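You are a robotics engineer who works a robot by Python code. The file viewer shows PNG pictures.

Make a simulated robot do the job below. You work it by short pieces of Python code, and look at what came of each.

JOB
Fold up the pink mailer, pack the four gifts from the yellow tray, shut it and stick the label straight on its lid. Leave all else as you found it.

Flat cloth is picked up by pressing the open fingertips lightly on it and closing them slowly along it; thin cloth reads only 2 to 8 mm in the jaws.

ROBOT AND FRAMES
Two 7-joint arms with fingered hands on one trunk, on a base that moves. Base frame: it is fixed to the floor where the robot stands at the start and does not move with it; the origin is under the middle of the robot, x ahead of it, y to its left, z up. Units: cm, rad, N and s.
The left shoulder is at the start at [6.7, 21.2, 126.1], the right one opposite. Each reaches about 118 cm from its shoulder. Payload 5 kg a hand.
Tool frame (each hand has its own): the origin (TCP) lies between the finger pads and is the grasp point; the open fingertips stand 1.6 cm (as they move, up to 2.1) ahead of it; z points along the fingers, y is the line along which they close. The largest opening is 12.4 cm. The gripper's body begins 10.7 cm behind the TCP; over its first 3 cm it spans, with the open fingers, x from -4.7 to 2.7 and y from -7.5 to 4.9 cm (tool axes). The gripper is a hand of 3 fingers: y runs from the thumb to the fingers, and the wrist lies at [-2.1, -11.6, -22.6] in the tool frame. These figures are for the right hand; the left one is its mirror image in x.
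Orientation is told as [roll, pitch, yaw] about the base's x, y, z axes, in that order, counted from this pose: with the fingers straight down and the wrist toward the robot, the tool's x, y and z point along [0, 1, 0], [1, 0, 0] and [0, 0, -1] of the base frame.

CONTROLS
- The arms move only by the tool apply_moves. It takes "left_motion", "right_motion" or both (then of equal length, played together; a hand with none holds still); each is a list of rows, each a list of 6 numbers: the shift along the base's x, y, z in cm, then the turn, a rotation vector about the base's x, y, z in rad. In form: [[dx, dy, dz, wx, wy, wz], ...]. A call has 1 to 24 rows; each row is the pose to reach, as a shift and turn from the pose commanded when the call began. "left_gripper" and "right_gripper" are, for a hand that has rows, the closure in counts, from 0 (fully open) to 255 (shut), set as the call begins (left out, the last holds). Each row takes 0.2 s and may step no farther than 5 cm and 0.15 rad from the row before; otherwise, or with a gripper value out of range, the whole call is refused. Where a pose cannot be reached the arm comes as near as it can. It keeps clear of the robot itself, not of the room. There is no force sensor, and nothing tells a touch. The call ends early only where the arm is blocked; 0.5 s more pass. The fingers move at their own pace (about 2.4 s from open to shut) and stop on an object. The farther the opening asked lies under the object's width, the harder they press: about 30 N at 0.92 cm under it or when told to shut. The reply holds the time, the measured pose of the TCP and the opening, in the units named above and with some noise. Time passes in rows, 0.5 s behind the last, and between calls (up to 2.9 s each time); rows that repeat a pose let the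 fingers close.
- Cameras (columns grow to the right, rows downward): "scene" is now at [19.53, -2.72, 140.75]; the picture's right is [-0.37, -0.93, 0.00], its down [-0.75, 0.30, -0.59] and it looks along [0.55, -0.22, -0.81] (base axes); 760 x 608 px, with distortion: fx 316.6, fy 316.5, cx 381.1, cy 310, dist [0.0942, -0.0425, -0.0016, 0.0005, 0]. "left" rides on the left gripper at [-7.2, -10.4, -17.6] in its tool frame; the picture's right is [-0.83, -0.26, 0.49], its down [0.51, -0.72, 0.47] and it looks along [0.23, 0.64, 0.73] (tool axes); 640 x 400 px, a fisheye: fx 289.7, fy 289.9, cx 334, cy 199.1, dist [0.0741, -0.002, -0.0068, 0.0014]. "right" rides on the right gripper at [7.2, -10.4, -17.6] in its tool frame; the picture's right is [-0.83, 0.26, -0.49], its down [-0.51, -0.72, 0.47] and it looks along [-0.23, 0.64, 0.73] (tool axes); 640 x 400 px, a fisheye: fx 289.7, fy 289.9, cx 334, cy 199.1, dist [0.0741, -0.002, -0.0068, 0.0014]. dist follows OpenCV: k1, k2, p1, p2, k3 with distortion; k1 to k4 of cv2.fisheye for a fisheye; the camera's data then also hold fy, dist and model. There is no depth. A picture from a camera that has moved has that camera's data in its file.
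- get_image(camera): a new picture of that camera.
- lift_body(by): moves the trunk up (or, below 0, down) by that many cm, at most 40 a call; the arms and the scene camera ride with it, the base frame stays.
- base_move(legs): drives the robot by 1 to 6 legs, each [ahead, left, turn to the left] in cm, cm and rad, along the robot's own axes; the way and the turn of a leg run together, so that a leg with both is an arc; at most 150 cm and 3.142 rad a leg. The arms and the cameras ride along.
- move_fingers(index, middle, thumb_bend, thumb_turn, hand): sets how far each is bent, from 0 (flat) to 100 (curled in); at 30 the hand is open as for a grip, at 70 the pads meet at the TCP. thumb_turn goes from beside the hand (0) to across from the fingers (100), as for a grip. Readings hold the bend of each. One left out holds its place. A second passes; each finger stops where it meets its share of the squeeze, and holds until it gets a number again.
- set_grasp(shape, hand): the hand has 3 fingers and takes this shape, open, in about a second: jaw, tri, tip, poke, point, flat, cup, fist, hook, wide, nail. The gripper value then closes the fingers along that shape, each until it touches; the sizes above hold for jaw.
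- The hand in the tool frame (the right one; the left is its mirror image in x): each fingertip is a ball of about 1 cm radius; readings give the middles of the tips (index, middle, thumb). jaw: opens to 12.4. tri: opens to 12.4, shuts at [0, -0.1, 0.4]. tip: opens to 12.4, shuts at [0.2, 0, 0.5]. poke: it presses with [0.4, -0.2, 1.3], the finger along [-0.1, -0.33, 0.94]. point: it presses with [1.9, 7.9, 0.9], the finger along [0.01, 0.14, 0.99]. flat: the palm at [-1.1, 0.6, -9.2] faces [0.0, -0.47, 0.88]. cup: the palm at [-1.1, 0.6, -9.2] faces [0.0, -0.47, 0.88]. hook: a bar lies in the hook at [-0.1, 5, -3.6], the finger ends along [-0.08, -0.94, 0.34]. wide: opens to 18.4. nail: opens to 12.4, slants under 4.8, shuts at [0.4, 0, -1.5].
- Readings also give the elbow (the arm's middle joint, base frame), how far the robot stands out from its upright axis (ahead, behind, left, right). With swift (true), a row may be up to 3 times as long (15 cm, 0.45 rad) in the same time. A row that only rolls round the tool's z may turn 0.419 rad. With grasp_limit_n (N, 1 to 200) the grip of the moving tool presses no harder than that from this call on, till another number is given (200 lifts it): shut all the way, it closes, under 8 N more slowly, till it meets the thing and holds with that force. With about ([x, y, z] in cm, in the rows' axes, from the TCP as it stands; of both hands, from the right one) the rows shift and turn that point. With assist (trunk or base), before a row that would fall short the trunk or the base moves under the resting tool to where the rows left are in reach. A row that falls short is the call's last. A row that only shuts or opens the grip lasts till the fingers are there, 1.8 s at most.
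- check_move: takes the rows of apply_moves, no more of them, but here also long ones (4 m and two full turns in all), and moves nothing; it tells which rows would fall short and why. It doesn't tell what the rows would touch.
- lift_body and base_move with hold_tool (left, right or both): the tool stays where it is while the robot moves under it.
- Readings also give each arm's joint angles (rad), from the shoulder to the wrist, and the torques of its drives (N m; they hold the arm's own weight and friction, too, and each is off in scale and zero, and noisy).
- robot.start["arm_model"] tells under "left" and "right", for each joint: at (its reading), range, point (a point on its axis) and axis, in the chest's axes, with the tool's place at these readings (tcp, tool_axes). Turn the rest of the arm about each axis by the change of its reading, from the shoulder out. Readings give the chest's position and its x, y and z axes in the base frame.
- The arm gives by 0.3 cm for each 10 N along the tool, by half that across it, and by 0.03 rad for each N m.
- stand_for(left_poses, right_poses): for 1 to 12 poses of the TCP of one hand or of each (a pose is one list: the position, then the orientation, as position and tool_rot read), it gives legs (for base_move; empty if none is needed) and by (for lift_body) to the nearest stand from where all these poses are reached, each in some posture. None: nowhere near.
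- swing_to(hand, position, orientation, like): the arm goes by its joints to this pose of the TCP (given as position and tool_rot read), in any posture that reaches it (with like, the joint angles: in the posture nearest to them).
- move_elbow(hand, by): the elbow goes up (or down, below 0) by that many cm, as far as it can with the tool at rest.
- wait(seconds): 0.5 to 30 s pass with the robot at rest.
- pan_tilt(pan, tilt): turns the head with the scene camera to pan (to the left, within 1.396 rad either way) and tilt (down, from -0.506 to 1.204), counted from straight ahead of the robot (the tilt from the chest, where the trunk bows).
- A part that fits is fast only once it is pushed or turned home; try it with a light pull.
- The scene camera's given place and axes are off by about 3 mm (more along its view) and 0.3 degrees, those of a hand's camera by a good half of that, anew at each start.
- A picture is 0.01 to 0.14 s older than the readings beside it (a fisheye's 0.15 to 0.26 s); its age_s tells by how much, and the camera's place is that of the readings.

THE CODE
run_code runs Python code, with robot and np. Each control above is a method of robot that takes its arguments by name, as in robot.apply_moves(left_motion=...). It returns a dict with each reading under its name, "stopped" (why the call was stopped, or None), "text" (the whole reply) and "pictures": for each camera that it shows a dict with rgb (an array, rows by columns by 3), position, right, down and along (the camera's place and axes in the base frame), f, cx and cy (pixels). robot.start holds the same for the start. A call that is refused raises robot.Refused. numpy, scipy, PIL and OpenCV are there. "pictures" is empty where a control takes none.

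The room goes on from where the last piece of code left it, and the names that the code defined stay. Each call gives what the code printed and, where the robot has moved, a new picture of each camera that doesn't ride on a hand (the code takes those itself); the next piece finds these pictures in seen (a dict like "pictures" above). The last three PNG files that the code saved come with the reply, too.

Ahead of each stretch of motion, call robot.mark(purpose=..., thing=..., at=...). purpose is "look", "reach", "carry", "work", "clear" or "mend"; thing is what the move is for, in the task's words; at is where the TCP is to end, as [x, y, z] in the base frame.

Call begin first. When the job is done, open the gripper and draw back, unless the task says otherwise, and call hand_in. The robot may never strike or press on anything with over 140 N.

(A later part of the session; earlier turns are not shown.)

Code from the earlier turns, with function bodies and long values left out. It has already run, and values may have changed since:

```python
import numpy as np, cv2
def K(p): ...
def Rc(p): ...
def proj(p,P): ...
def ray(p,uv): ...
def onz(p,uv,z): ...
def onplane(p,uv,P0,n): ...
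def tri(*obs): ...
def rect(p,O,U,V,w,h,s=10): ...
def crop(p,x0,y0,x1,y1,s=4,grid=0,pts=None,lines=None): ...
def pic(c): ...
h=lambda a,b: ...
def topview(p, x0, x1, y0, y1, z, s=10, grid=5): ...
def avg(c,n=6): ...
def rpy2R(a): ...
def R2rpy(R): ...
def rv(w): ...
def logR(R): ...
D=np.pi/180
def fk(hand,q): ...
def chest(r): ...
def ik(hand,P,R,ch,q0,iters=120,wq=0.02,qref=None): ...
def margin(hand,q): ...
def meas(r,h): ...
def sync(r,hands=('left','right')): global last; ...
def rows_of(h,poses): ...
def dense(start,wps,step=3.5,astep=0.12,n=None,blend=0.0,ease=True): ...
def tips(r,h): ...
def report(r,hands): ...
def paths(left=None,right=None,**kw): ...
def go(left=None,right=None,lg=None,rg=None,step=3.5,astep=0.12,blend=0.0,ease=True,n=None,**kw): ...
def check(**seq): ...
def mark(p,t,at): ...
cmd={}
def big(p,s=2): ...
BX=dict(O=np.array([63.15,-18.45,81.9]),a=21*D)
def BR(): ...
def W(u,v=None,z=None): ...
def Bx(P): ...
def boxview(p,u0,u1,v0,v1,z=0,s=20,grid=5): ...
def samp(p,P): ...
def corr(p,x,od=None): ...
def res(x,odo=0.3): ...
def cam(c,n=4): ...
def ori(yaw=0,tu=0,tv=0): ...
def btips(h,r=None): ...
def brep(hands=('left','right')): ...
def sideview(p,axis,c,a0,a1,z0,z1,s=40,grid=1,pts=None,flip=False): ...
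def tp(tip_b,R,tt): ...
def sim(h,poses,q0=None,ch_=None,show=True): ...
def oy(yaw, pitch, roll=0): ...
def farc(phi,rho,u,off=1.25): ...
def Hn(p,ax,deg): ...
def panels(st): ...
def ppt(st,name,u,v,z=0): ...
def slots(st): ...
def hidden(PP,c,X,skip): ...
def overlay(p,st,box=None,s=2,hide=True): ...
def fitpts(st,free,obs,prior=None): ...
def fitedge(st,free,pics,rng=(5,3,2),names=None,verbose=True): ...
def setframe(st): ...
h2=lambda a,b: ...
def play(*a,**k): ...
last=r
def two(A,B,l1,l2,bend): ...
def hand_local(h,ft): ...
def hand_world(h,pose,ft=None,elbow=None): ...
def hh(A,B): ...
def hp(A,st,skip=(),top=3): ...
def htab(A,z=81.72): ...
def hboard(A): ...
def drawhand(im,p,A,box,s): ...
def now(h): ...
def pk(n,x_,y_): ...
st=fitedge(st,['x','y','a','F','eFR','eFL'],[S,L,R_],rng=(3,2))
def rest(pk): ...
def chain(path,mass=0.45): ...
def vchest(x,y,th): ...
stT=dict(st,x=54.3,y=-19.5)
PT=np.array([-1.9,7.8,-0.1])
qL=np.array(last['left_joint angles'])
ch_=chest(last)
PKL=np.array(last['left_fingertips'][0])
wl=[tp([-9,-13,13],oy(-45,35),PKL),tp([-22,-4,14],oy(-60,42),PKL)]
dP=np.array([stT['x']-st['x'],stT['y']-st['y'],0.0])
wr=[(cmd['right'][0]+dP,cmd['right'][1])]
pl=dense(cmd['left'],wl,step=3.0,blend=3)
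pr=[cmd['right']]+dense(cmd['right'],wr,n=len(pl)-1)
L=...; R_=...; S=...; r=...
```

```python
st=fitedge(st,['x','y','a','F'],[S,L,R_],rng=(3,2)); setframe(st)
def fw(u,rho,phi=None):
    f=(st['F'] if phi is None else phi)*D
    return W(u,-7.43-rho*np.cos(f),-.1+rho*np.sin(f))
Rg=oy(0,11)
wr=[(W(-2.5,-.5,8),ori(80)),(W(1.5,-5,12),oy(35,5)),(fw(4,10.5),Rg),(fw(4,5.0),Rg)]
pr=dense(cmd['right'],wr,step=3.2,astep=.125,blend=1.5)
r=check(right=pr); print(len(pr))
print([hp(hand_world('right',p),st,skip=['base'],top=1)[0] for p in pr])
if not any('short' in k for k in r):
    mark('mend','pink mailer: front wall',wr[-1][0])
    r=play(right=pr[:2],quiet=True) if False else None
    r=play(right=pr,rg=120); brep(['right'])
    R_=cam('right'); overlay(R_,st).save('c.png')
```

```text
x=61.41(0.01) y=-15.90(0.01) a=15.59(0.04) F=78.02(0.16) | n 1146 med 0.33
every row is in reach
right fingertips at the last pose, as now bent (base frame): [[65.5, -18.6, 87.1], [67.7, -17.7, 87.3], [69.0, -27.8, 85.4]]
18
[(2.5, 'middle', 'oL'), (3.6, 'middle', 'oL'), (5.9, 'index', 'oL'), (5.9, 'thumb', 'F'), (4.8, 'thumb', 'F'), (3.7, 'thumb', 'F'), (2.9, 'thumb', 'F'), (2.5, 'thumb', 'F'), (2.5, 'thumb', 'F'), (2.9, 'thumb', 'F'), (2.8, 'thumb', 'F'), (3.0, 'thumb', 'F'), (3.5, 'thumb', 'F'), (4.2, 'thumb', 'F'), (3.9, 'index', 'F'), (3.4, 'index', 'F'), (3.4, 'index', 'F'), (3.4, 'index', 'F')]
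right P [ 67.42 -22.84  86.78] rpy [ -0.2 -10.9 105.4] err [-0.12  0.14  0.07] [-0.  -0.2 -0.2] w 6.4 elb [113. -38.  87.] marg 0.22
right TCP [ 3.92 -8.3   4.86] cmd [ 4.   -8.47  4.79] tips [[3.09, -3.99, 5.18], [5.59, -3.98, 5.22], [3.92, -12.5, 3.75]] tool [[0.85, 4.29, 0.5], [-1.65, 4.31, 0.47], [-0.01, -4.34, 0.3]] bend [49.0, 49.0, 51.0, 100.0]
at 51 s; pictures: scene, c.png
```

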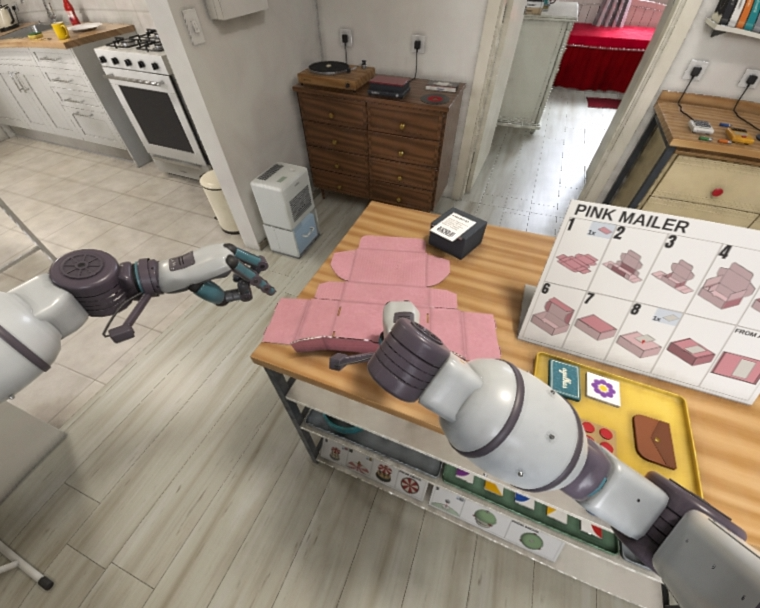

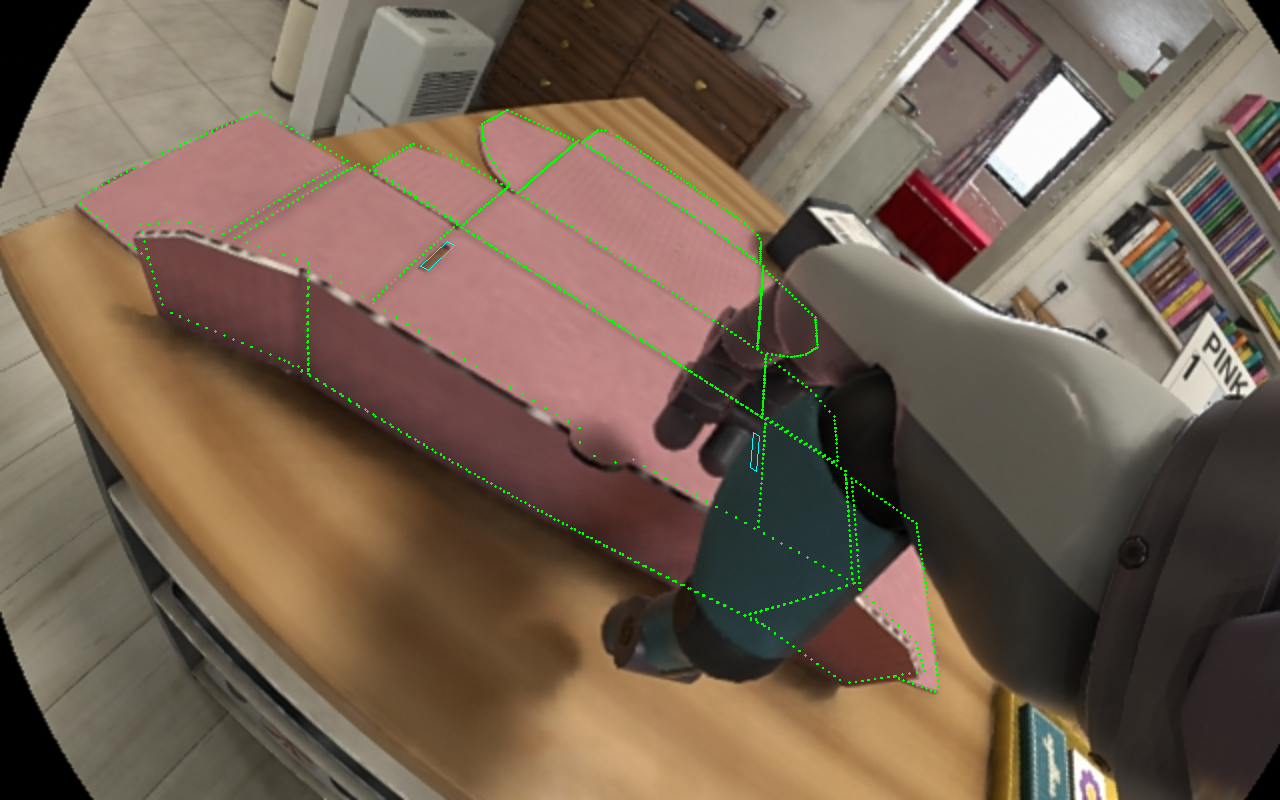

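```python
mark('carry','pink mailer',cmd['right'][0]+[stT['x']-st['x'],stT['y']-st['y'],0])
r=robot.move_elbow(hand='right',by=14); last=r; report(r,['right'])
r=play(right=[cmd['right']],rg=255,grasp_limit_n=15); brep(['right'])
dP=np.array([stT['x']-st['x'],stT['y']-st['y'],0.0])
if last['right_gripper_width']<0.8:
    r=go(right=[(cmd['right'][0]+dP,cmd['right'][1])],step=1.4); brep(['right'])
S,L,R_=cam('scene'),cam('left'),cam('right')
s_=fitedge(dict(st,x=stT['x'],y=stT['y']),['x','y','a','F'],[S,L,R_],rng=(6,4,2))
overlay(S,s_,(180,200,560,440),4).save('a.png'); overlay(L,s_).save('b.png'); overlay(R_,s_).save('c.png')
```

```text
right P [ 67.39 -22.85  86.78] rpy [ -0.1 -11.  105.5] err [-0.15  0.13  0.07] [ 0.  -0.1 -0.1] w 6.4 elb [116. -26. 101.] marg 0.22
right P [ 67.42 -22.84  86.77] rpy [ -0.1 -10.9 105.5] err [-0.12  0.14  0.06] [-0.1 -0.1 -0.1] w 0.07 elb [116. -26. 101.] marg 0.22
right TCP [ 3.92 -8.3   4.85] cmd [ 4.   -8.47  4.79] tips [[3.15, -7.88, 4.37], [5.45, -7.74, 4.5], [3.94, -9.61, 4.37]] tool [[0.78, 0.32, 0.55], [-1.52, 0.48, 0.45], [-0.02, -1.38, 0.22]] bend [71.0, 71.0, 67.0, 100.0]
right P [ 60.47 -26.56  86.91] rpy [ -0.2 -11.1 105.3] err [0.04 0.02 0.2 ] [ 0.1 -0.2 -0.4] w 0.0 elb [107. -26.  98.] marg 0.15
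right TCP [ -3.77 -10.02   4.99] cmd [ -3.82 -10.03   4.79] tips [[-4.55, -9.41, 4.55], [-2.26, -9.61, 4.73], [-3.91, -11.34, 4.4]] tool [[0.79, 0.51, 0.54], [-1.51, 0.36, 0.34], [0.13, -1.41, 0.33]] bend [70.0, 71.0, 68.0, 100.0]
x=55.50(0.02) y=-18.80(0.01) a=7.61(0.05) F=74.55(0.21) | n 1385 med 0.31
at 58 s; pictures: scene, a.png, b.png, c.png
```

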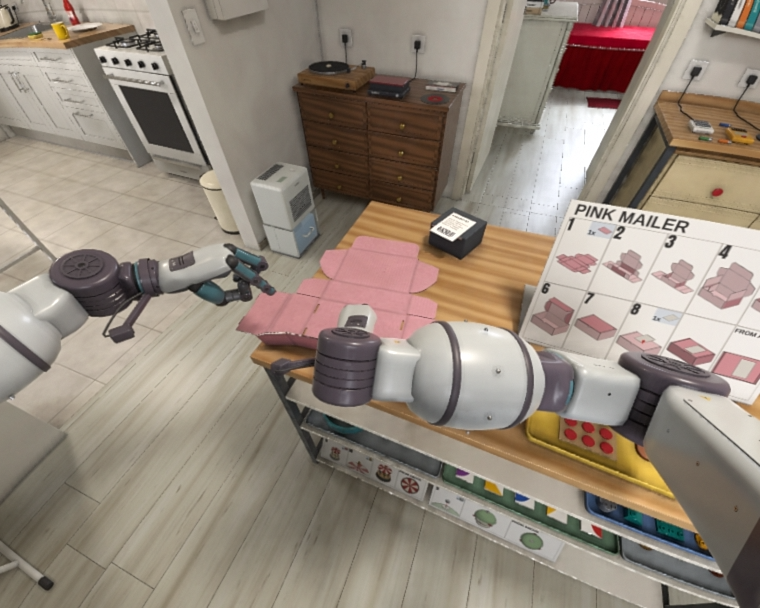

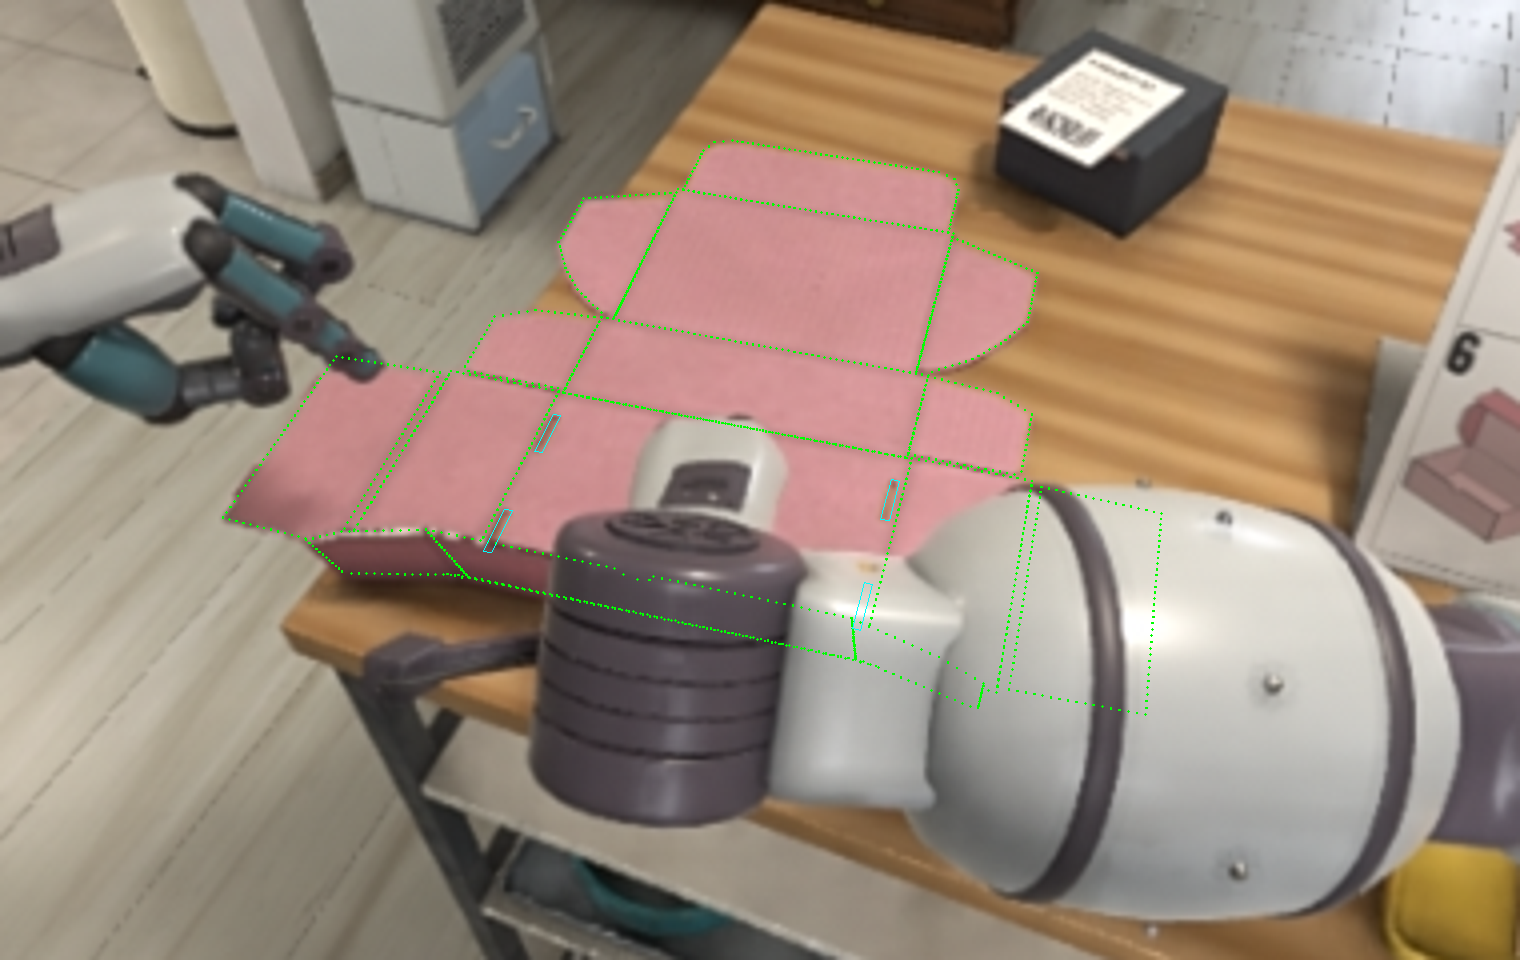

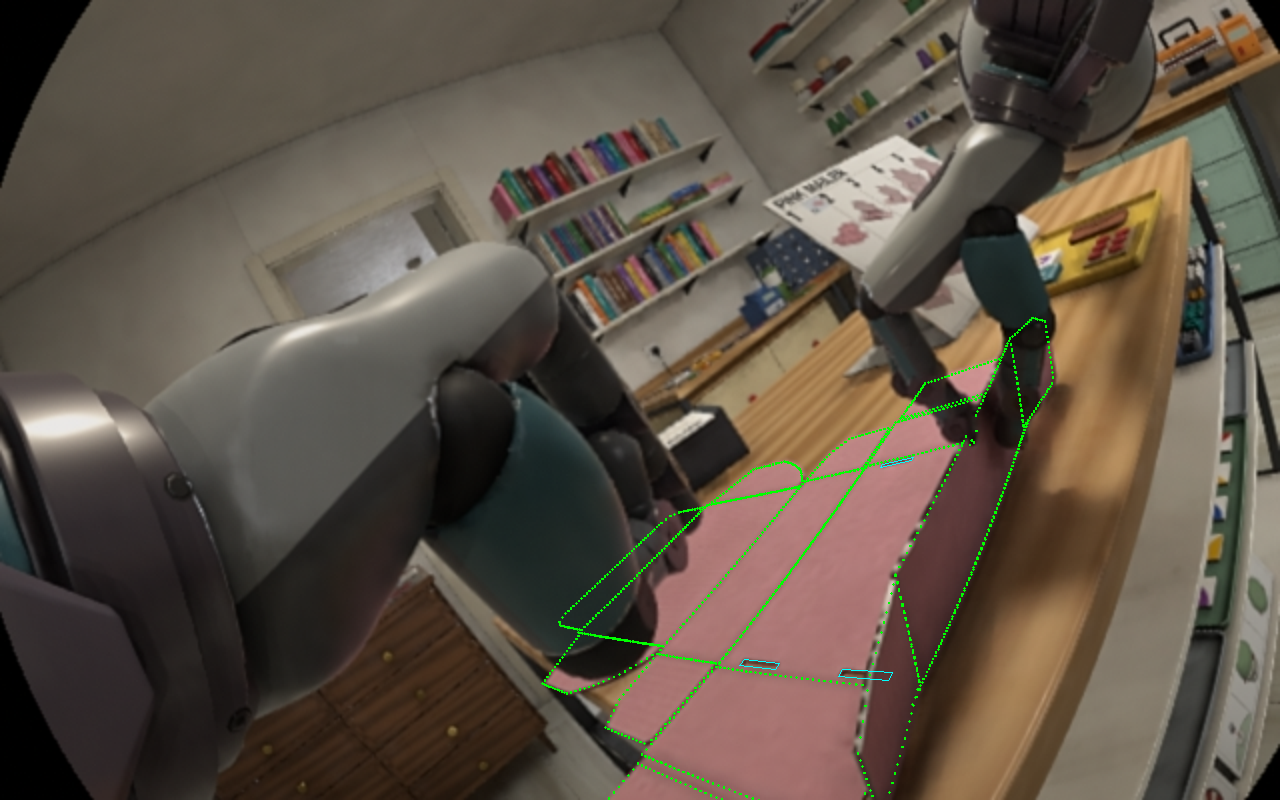

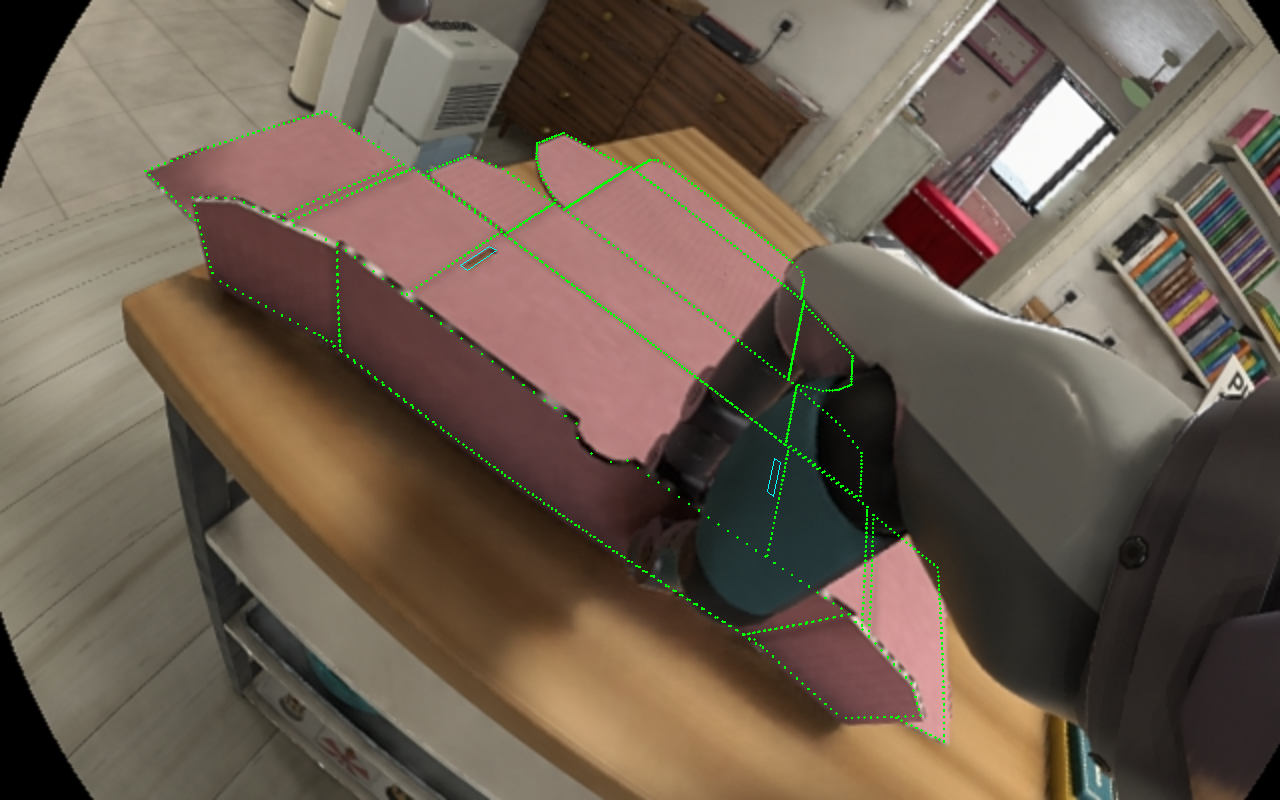

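```python
st=s_
mark('carry','pink mailer',cmd['right'][0])
r=go(right=[(cmd['right'][0],rv([0,0,8.5*D])@cmd['right'][1])],astep=0.04)
S,L,R_=cam('scene'),cam('left'),cam('right')
s_=fitedge(dict(st,x=stT['x'],y=stT['y'],a=15.6),['x','y','a','F'],[S,L,R_],rng=(6,4,2))
overlay(S,s_,(180,200,560,440),4).save('a.png'); overlay(R_,s_).save('c.png')
```

```text
right P [ 60.49 -26.59  86.9 ] rpy [ -0.2 -11.2 113.8] err [ 0.06 -0.01  0.19] [ 0.2 -0.1 -0.3] w 0.0 elb [110. -25.  99.] marg 0.27
x=55.08(0.02) y=-19.22(0.01) a=10.90(0.05) F=75.38(0.21) | n 1391 med 0.27
at 59 s; pictures: scene, a.png, c.png
```

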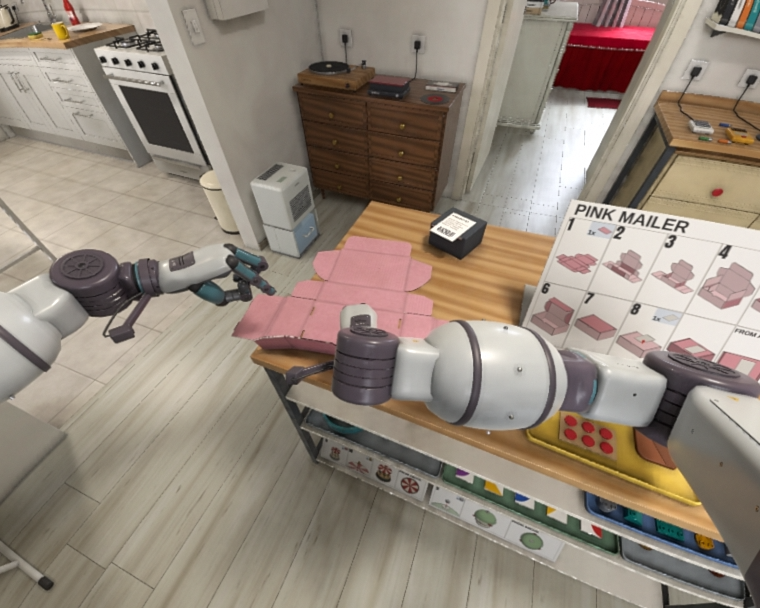

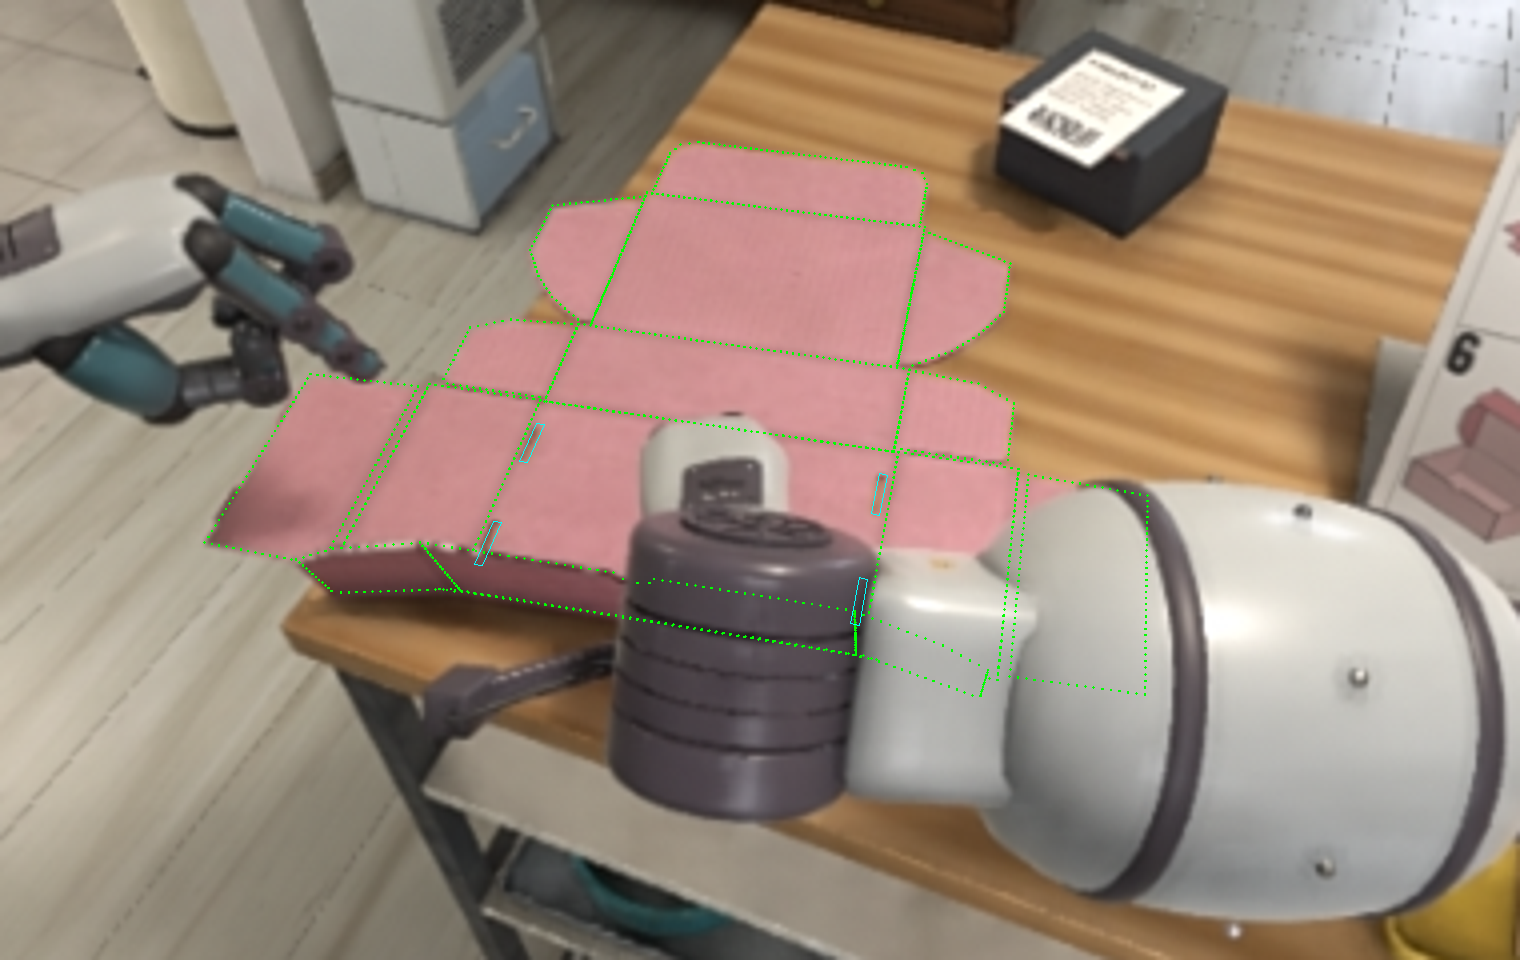

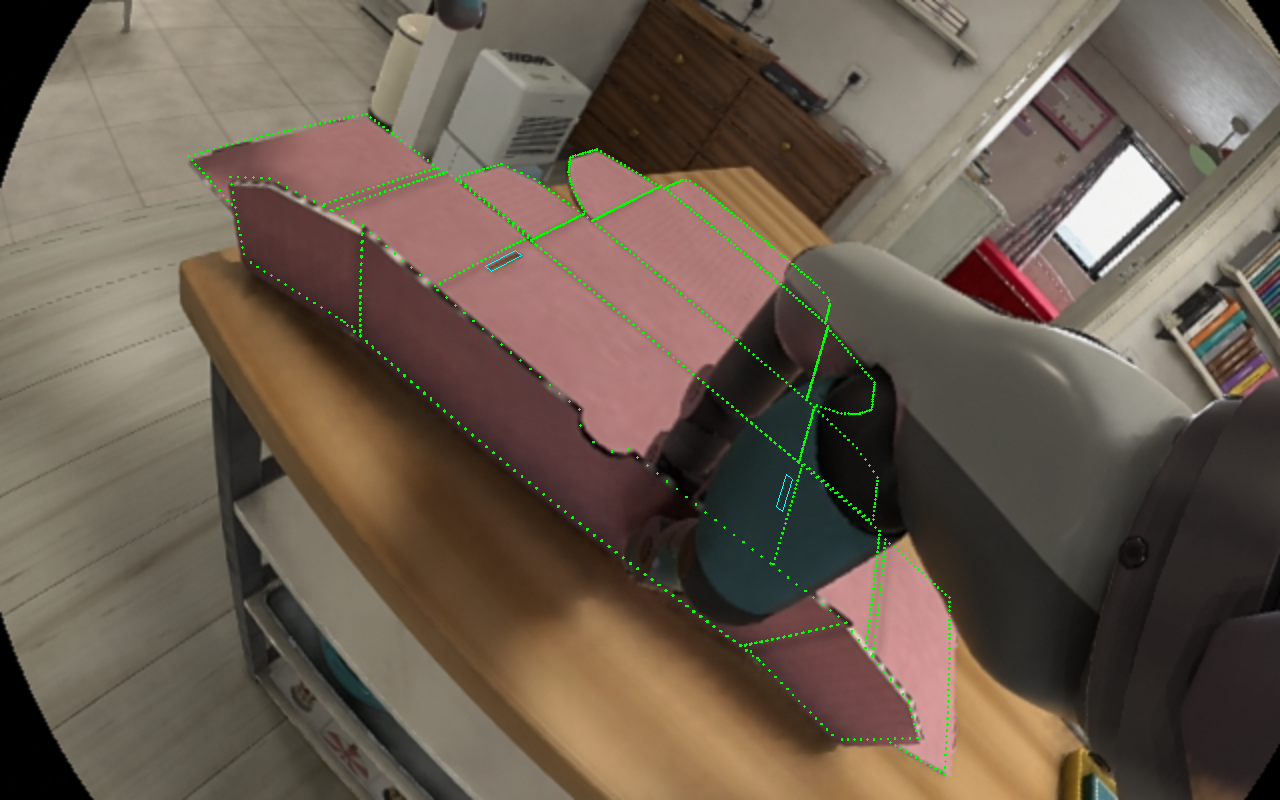

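```python
st=s_; setframe(st)
P0,R0_=cmd['right']
wr=[(P0-R0_[:,2]*6.5,R0_),(W(16,-6,12),oy(12,4)),(W(23.3,0,6),oy(8,0))]
pr=[cmd['right']]*2+dense(cmd['right'],wr,step=3.5,blend=2.5)
r=check(right=pr)
if not any('short' in k for k in r):
    mark('reach','pink mailer: right side wall',wr[-1][0])
    r=play(right=pr,rg=85,grasp_limit_n=200); brep(['right'])
    def leg_to(tx,ty,tth):
        x,y,th=last['robot x, y, heading']; d=tth-th; c=np.array([tx-x,ty-y]); a=-(th+d/2)
        w=np.array([[np.cos(a),-np.sin(a)],[np.sin(a),np.cos(a)]])@c*((d/2)/np.sin(d/2) if abs(d)>1e-6 else 1)
        return [float(w[0]),float(w[1]),float(d)]
    c=W(0,-60,0); lg=leg_to(c[0],c[1],BX['a']+np.pi/2); print(lg)
    mark('reach','pink mailer: lid',W(-25,5,14))
    r=robot.base_move(legs=[lg],hold_tool='right'); print(r['stopped'],r['robot x, y, heading']); sync(r)
    r=robot.set_grasp(shape='point',hand='left'); last=r; report(r,['left','right']); brep()
    S,L,R_=cam('scene'),cam('left'),cam('right')
    s_=fitedge(st,['x','y','a','F'],[S,L,R_],rng=(4,3,2))
    overlay(S,s_,(100,200,580,460),3).save('a.png'); overlay(L,s_).save('b.png'); overlay(R_,s_).save('c.png')
```

```text
every row is in reach
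right fingertips at the last pose, as now bent (base frame): [[77.0, -14.4, 87.4], [79.2, -13.9, 87.6], [78.3, -16.1, 87.6]]
right P [ 77.95 -14.77  87.95] rpy [  0.1   0.3 108.6] err [-0.01  0.05  0.03] [-0.3 -0.  -0.3] w 8.33 elb [128. -28. 107.] marg 0.27
right TCP [23.3   0.05  6.03] cmd [23.3 -0.   6. ] tips [[21.69, 5.05, 5.48], [24.2, 5.4, 5.51], [24.0, -5.22, 5.61]] tool [[0.92, 5.17, 0.53], [-1.62, 5.18, 0.49], [0.01, -5.31, 0.45]] bend [43.0, 43.0, 43.0, 99.0]
[5.517871557440595, 18.52605671220163, -0.17800193254654717]
None [66.38, -77.93, 1.765]
left P [ 31.17 -18.06  96.21] rpy [  0.3 -41.9  35.6] err [-0.05 -0.01  0.  ] [0. 0. 0.] w 0.0 elb [ -0. -73. 109.] marg 0.38
right P [ 77.72 -14.73  87.98] rpy [ -0.1   0.1 108.8] err [-0.04 -0.02  0.01] [0. 0. 0.] w 8.33 elb [124. -42. 113.] marg 0.23
left TCP [-23.26   5.66  14.29] cmd [-23.21   5.66  14.29] tips [[-17.14, 6.35, 19.66], [-28.34, 4.78, 18.36], [-21.61, 3.77, 19.53]] tool [[-1.93, 7.94, -0.1], [1.35, -0.99, -6.35], [-2.39, 4.03, -3.44]] bend [27.0, 97.0, 97.0, 62.0]
right TCP [23.08  0.13  6.06] cmd [23.12  0.14  6.05] tips [[21.46, 5.13, 5.52], [23.97, 5.49, 5.57], [23.8, -5.13, 5.62]] tool [[0.92, 5.17, 0.53], [-1.62, 5.18, 0.49], [0.01, -5.31, 0.45]] bend [43.0, 43.0, 43.0, 99.0]
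x=55.09(0.01) y=-19.17(0.01) a=10.80(0.04) F=75.54(0.16) | n 1807 med 0.32
at 70 s; pictures: scene, a.png, b.png, c.png
```

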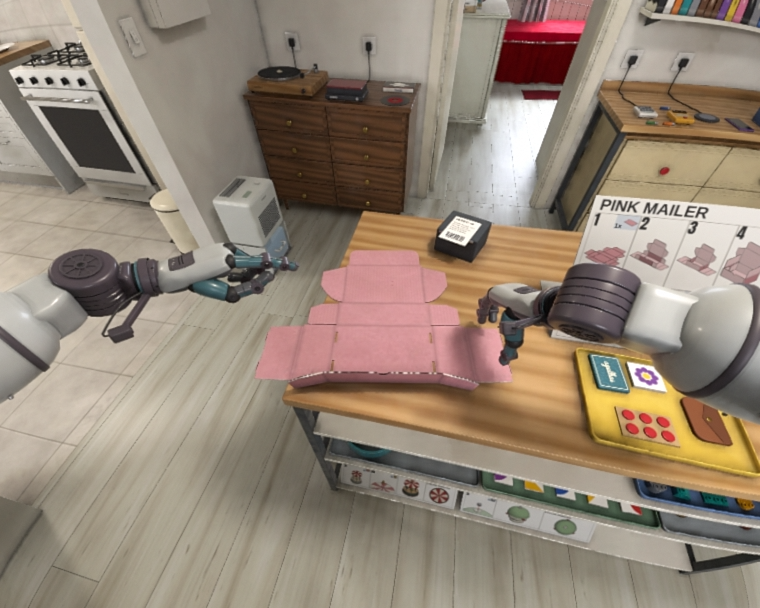

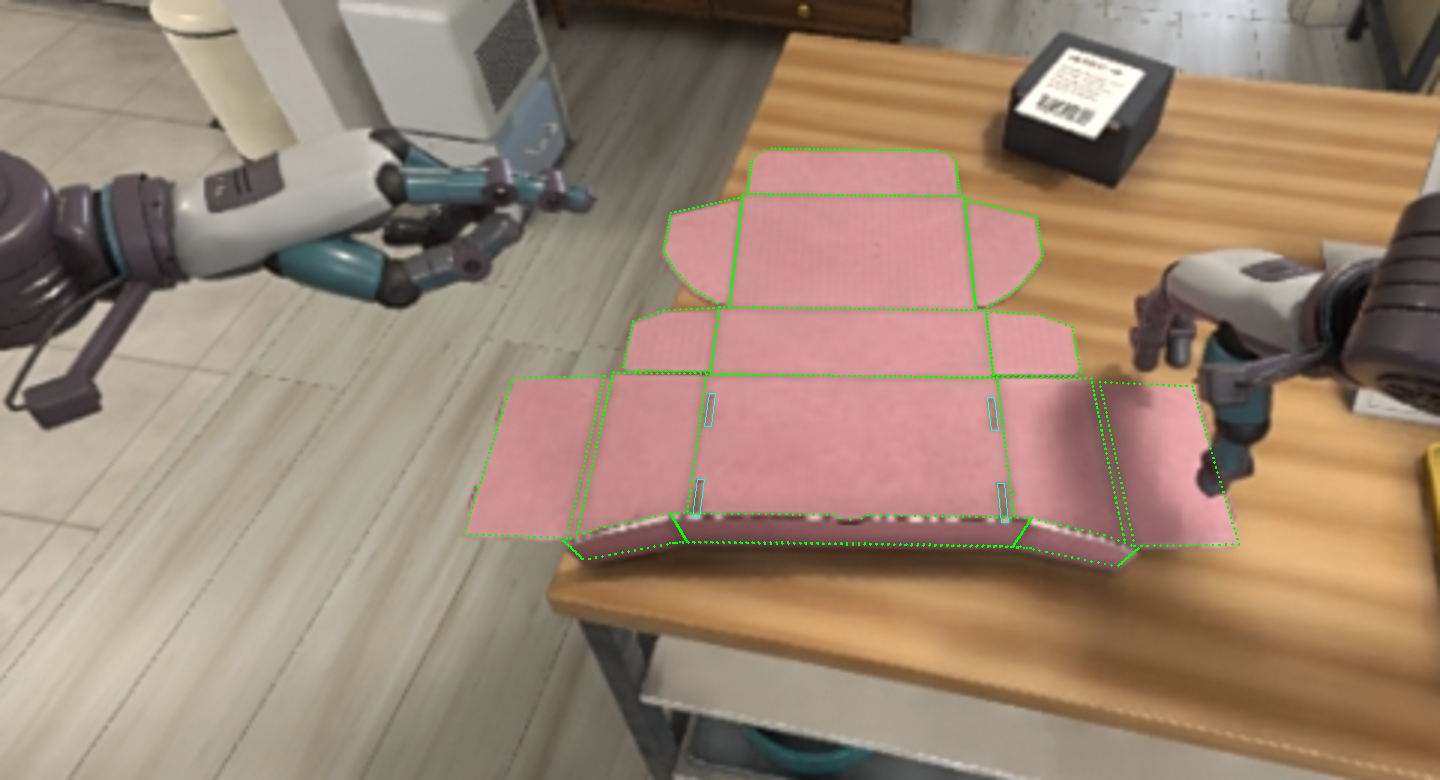

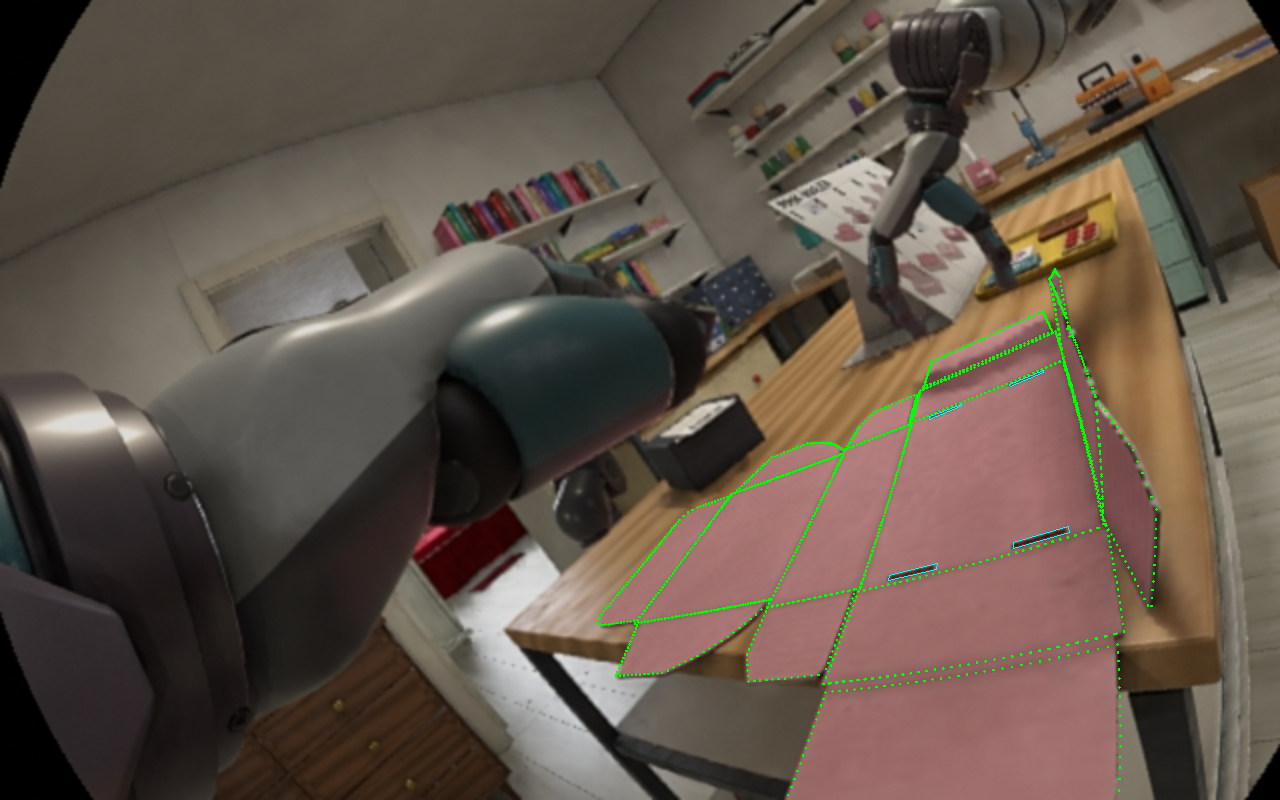

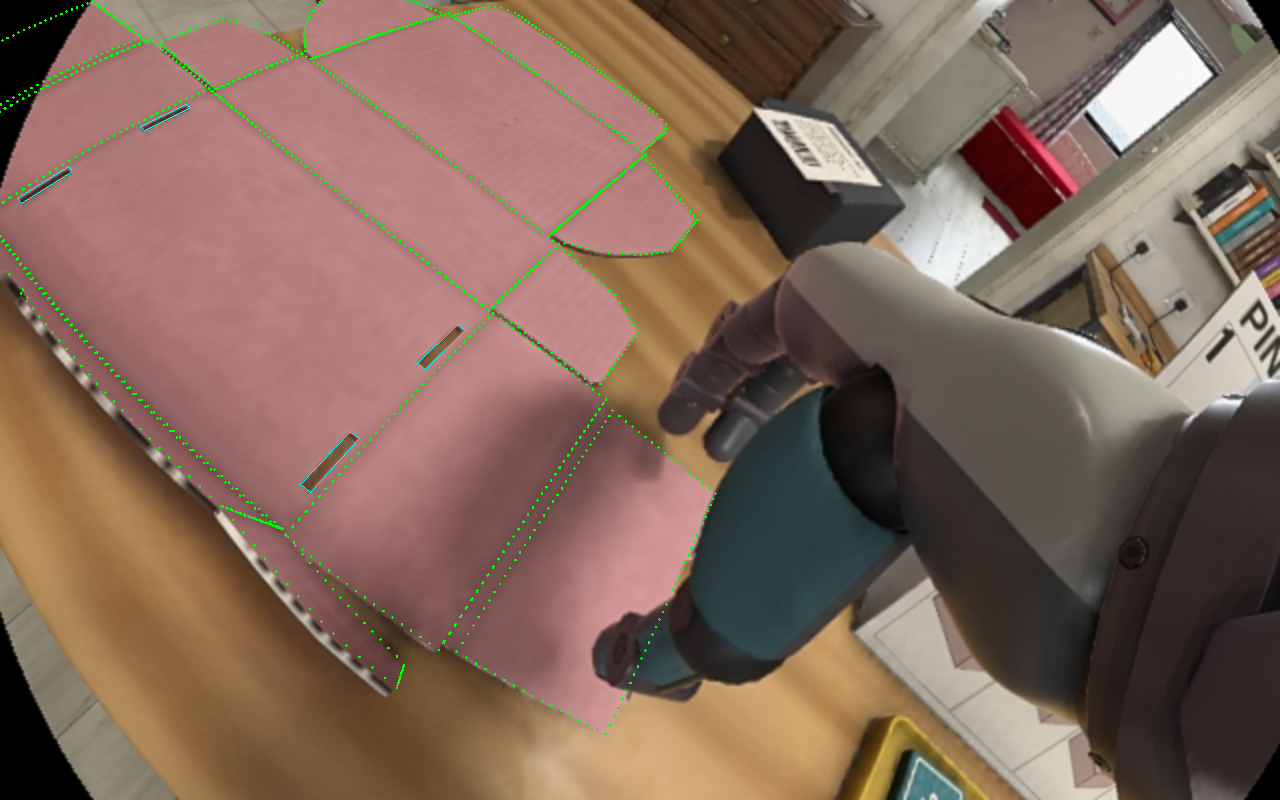

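```python
st=s_; setframe(st); PT=np.array([-1.93,7.94,-0.1])
ph=np.array([5,11,18,26,34,42,50,58,66,74,82,90,98,106,114,122,130])
el=np.interp(ph,[5,30,45,60,72,84,96,108,120,130],[9.5,9.3,8.5,7,5.3,3.8,2.6,1.7,1,.3])
C=chain(list(zip(ph,el)))
def key(th):
    u=np.interp(th,[8,18,30,45,70,100,130,150],[-15.2,-14,-11.5,-9.5,-8,-7,-5,-3])
    yaw=np.interp(th,[8,30,60,90,120,150],[-80,-85,-97,-106,-102,-92])
    pit=np.interp(th,[8,30,60,90,110,130,150],[57,62,60,48,38,26,16])
    return u,yaw,pit
sweep=[];sts=[]
for phi,ell,psi,th,v,z,_ in C:
    u,yaw,pit=key(th); sweep.append(tp([u,v,z],oy(yaw,pit),PT)); sts.append(dict(st,B=phi,lid=psi))
def barc(phi,rho,u,off=1.15):
    f=phi*D; return np.array([u,7.43+rho*np.cos(f)+off*np.sin(f),-.1+rho*np.sin(f)-off*np.cos(f)])
for phi,rho,psi,pit in [(136,6.9,18,14),(141,6.5,15,12),(146,6.3,13,10)]:
    sweep.append(tp(barc(phi,rho,-2.5),oy(-90,pit),PT)); sts.append(dict(st,B=phi,lid=psi))
pre=[tp([-21,21,8],oy(-75,52),PT),tp([-20,24.3,-2.3],oy(-80,56),PT),tp([-15.3,24.3,-2.3],oy(-80,57),PT)]
hold=(W(23.3,0,1.0),oy(8,0))
o=sim('left',dense(cmd['left'],pre)+sweep); n0=len(o)-len(sweep)
RH=hand_world('right',(W(23.3,0,2),oy(8,0)),elbow=last['right_elbow'])
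for p in dense(cmd['left'],pre): A=hand_world('left',p); print('pre',hp(A,st,top=2),htab(A))
for i,(p,s1) in enumerate(zip(sweep,sts)):
    A=hand_world('left',p,elbow=o[n0+i,8:11]); m=A[0]!='index'; B_=tuple(a[m] for a in A)
    stp=(np.linalg.norm(p[0]-sweep[i-1][0]).round(1),np.linalg.norm(logR(p[1]@sweep[i-1][1].T)).round(2))
    print(s1['B'],s1['lid'],hp(tuple(a[~m] for a in A),s1,top=2),hp(B_,s1,top=2),htab(B_),hp(RH,s1,skip=['iR','brR','oR'],top=1),[float(x) for x in stp],o[n0+i,1:8].min().round(2))
```

```text
left maxerr 30.44 min margins [1.31 0.46 0.92 0.   0.   0.   0.89] elbow end [ 34. -31. 112.] min z 98.0
pre [(15.1, 'thumb', 'iL'), (15.6, 'middle', 'iL')] (16.8, 'thumb')
pre [(13.5, 'thumb', 'iL'), (14.0, 'middle', 'iL')] (15.6, 'thumb')
pre [(11.4, 'thumb', 'iL'), (12.4, 'middle', 'iL')] (14.2, 'thumb')
pre [(9.9, 'thumb', 'iL'), (11.5, 'thumb', 'eBL')] (13.1, 'thumb')
pre [(9.3, 'thumb', 'iL'), (10.2, 'thumb', 'eBL')] (12.0, 'index')
pre [(9.7, 'thumb', 'eBL'), (9.8, 'thumb', 'iL')] (10.7, 'index')
pre [(8.0, 'index', 'dL'), (9.9, 'thumb', 'dL')] (9.7, 'index')
pre [(5.4, 'index', 'dL'), (8.4, 'thumb', 'dL')] (7.7, 'index')
pre [(3.1, 'index', 'dL'), (7.2, 'thumb', 'dL')] (6.0, 'index')
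pre [(2.2, 'index', 'dL'), (7.1, 'thumb', 'dL')] (5.4, 'index')
pre [(1.9, 'index', 'dL'), (6.4, 'thumb', 'dL')] (4.0, 'index')
pre [(0.7, 'index', 'dL'), (4.4, 'thumb', 'dL')] (1.5, 'index')
pre [(0.5, 'index', 'dL'), (3.8, 'thumb', 'dL')] (0.7, 'index')
5.0 3.5 [(-0.6, 'index', 'dL'), (3.8, 'index', 'lid')] [(2.8, 'thumb', 'dL'), (5.0, 'middle', 'dL')] (4.9, 'thumb') [(3.7, 'index', 'eBR')] [24.3, 0.84] 0.06
11.0 7.25 [(-0.6, 'index', 'dL'), (2.6, 'index', 'lid')] [(2.0, 'thumb', 'dL'), (4.4, 'middle', 'dL')] (4.0, 'thumb') [(3.7, 'index', 'eBR')] [2.7, 0.05] 0.05
18.0 9.5 [(-0.6, 'index', 'dL'), (1.0, 'index', 'lid')] [(1.4, 'thumb', 'dL'), (3.5, 'middle', 'dL')] (2.5, 'thumb') [(3.6, 'index', 'eBR')] [3.2, 0.05] 0.0
26.0 12.0 [(-0.3, 'index', 'dL'), (0.2, 'index', 'lid')] [(1.2, 'thumb', 'dL'), (3.0, 'middle', 'dL')] (3.0, 'thumb') [(3.6, 'index', 'eBR')] [3.1, 0.07] 0.0
34.0 17.0 [(-0.1, 'index', 'dL'), (-0.0, 'index', 'lid')] [(1.1, 'thumb', 'dL'), (2.2, 'palm', 'dL')] (4.8, 'thumb') [(3.5, 'index', 'eBR')] [3.2, 0.09] 0.0
42.0 22.5 [(0.1, 'index', 'lid'), (0.2, 'index', 'dL')] [(1.0, 'thumb', 'dL'), (2.1, 'palm', 'dL')] (6.3, 'thumb') [(3.5, 'index', 'eBR')] [3.0, 0.1] 0.0
50.0 27.0 [(0.1, 'index', 'lid'), (0.6, 'index', 'dL')] [(0.9, 'thumb', 'dL'), (1.9, 'thumb', 'lid')] (7.8, 'thumb') [(3.4, 'index', 'eBR')] [2.6, 0.11] 0.0
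58.0 31.0 [(0.1, 'index', 'lid'), (1.0, 'index', 'dL')] [(0.9, 'thumb', 'dL'), (1.7, 'thumb', 'lid')] (8.7, 'thumb') [(3.4, 'index', 'eBR')] [2.2, 0.1] 0.0
66.0 33.0 [(0.1, 'index', 'lid'), (1.3, 'index', 'dL')] [(0.8, 'thumb', 'dL'), (1.4, 'thumb', 'lid')] (9.0, 'thumb') [(3.2, 'index', 'eBR')] [2.0, 0.09] 0.0
74.0 33.0 [(0.0, 'index', 'lid'), (1.6, 'index', 'dL')] [(0.7, 'thumb', 'dL'), (1.0, 'thumb', 'lid')] (9.0, 'thumb') [(3.0, 'index', 'eBR')] [1.5, 0.07] 0.0
82.0 32.5 [(0.0, 'index', 'lid'), (2.1, 'index', 'dL')] [(0.4, 'thumb', 'dL'), (0.8, 'thumb', 'lid')] (8.7, 'thumb') [(2.7, 'index', 'eBR')] [1.3, 0.08] 0.0
90.0 31.5 [(-0.0, 'index', 'lid'), (2.1, 'index', 'B')] [(0.3, 'thumb', 'dL'), (0.8, 'thumb', 'lid')] (8.5, 'thumb') [(2.5, 'index', 'eBR')] [1.2, 0.08] 0.0
98.0 30.0 [(-0.0, 'index', 'lid'), (1.4, 'index', 'B')] [(0.2, 'thumb', 'dL'), (0.7, 'thumb', 'lid')] (8.2, 'thumb') [(2.2, 'index', 'eBR')] [1.2, 0.08] 0.0
106.0 28.25 [(-0.0, 'index', 'lid'), (0.9, 'index', 'B')] [(0.2, 'thumb', 'dL'), (0.5, 'thumb', 'B')] (7.9, 'thumb') [(2.0, 'index', 'eBR')] [1.1, 0.07] 0.0
114.0 26.75 [(-0.1, 'index', 'lid'), (0.5, 'index', 'B')] [(0.3, 'thumb', 'dL'), (0.3, 'thumb', 'lid')] (7.5, 'thumb') [(2.0, 'index', 'eBR')] [1.2, 0.07] 0.0
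122.0 24.25 [(-0.1, 'index', 'lid'), (0.2, 'index', 'B')] [(0.4, 'thumb', 'dL'), (0.4, 'thumb', 'lid')] (7.1, 'thumb') [(2.1, 'index', 'eBR')] [1.0, 0.06] 0.0
130.0 20.5 [(-0.1, 'index', 'B'), (-0.1, 'index', 'lid')] [(0.5, 'thumb', 'B'), (0.5, 'thumb', 'lid')] (6.4, 'thumb') [(2.2, 'index', 'eBR')] [0.9, 0.04] 0.0
136 18 [(-0.0, 'index', 'B'), (0.1, 'index', 'lid')] [(0.5, 'thumb', 'B'), (0.5, 'thumb', 'lid')] (5.6, 'thumb') [(2.2, 'index', 'eBR')] [0.9, 0.05] 0.0
141 15 [(-0.1, 'index', 'B'), (0.3, 'index', 'lid')] [(0.7, 'thumb', 'B'), (0.7, 'thumb', 'lid')] (5.2, 'thumb') [(2.2, 'index', 'eBR')] [0.4, 0.03] 0.0
146 13 [(-0.1, 'index', 'B'), (0.4, 'index', 'lid')] [(0.9, 'thumb', 'B'), (0.9, 'thumb', 'lid')] (4.9, 'thumb') [(2.3, 'index', 'eBR')] [0.4, 0.03] 0.0
at 70 s; pictures: none, as the robot has not moved
```

```python
print(o[:,[0,11,12,13,14,15,16,17]].round(2))
pp=dense(cmd['left'],pre)
r=check(left=pp[1::2]+[pp[-1]]+sweep[:16]); print(r['text'])
```

```text
[[ 0.    0.87  1.16 -0.63  1.85  2.48 -0.65 -1.4 ]
 [ 0.    0.89  1.09 -0.63  1.76  2.49 -0.72 -1.44]
 [ 0.    0.92  1.01 -0.63  1.64  2.5  -0.82 -1.5 ]
 [ 0.    0.96  0.93 -0.64  1.5   2.5  -0.92 -1.55]
 [ 0.    1.01  0.85 -0.65  1.35  2.51 -1.03 -1.61]
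 [ 0.    1.07  0.77 -0.66  1.18  2.51 -1.14 -1.67]
 [ 0.    1.14  0.68 -0.67  0.98  2.51 -1.26 -1.74]
 [ 0.    1.19  0.6  -0.68  0.79  2.5  -1.37 -1.81]
 [ 0.    1.28  0.49 -0.7   0.52  2.49 -1.51 -1.92]
 [ 1.89  1.44  0.32 -0.67  0.03  2.39 -1.73 -2.09]
 [ 3.44  1.43  0.3  -0.61  0.03  2.34 -1.73 -2.1 ]
 [ 2.87  1.42  0.27 -0.57  0.03  2.3  -1.71 -2.11]
 [ 2.7   1.42  0.26 -0.54  0.03  2.27 -1.71 -2.11]
 [ 0.9   1.42  0.28 -0.54  0.09  2.27 -1.69 -2.06]
 [ 0.61  1.44  0.26 -0.52  0.09  2.27 -1.72 -2.05]
 [ 0.06  1.48  0.23 -0.52  0.03  2.27 -1.77 -2.05]
 [ 1.05  1.5   0.21 -0.53  0.03  2.26 -1.82 -2.02]
 [ 2.15  1.53  0.19 -0.55  0.03  2.23 -1.89 -1.99]
 [ 3.8   1.57  0.18 -0.58  0.03  2.18 -1.96 -1.97]
 [ 6.19  1.6   0.17 -0.61  0.03  2.11 -2.01 -1.96]
 [ 8.07  1.63  0.16 -1.47  0.03  2.86 -2.01 -1.97]
 [11.42  1.64  0.16 -1.54  0.03  2.86 -2.01 -1.98]
 [14.16  1.65  0.15 -1.59  0.03  2.86 -2.01 -1.98]
 [16.69  1.66  0.15 -1.65  0.03  2.86 -2.01 -1.98]
 [19.07  1.65  0.13 -0.45  0.03  1.61 -2.01 -1.95]
 [21.62  1.65  0.13 -0.43  0.03  1.55 -1.98 -1.93]
 [23.95  1.65  0.12 -0.41  0.03  1.48 -1.96 -1.9 ]
 [26.22  1.65  0.11 -0.39  0.03  1.42 -1.93 -1.87]
 [28.02  1.65  0.1  -0.37  0.03  1.36 -1.91 -1.84]
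 [29.08  1.65  0.09 -0.34  0.03  1.31 -1.89 -1.82]
 [29.73  1.65  0.08 -0.32  0.03  1.26 -1.86 -1.8 ]
 [30.02  1.65  0.07 -0.31  0.03  1.22 -1.85 -1.78]
 [30.44  1.65  0.06 -0.31  0.03  1.18 -1.84 -1.77]]
left hand would fall short: row 5, 6, 7, 8, 9 (row 5: the arm is stretched; short by 1.7 cm and 0.017 rad; another posture of the arm reaches the last pose; with assist the robot looks for a place from which the rows are in reach)
left fingertips at the last pose, as now bent (base frame): [[51.2, -16.5, 89.5], [40.4, -14.6, 92.7], [46.5, -17.6, 91.5]]
left hand would fall short: row 5, 6, 7, 8, 9 (row 5: the arm is stretched; short by 1.7 cm and 0.017 rad; another posture of the arm reaches the last pose; with assist the robot looks for a place from which the rows are in reach)
left fingertips at the last pose, as now bent (base frame): [[51.2, -16.5, 89.5], [40.4, -14.6, 92.7], [46.5, -17.6, 91.5]]
at 70 s; pictures: scene
```

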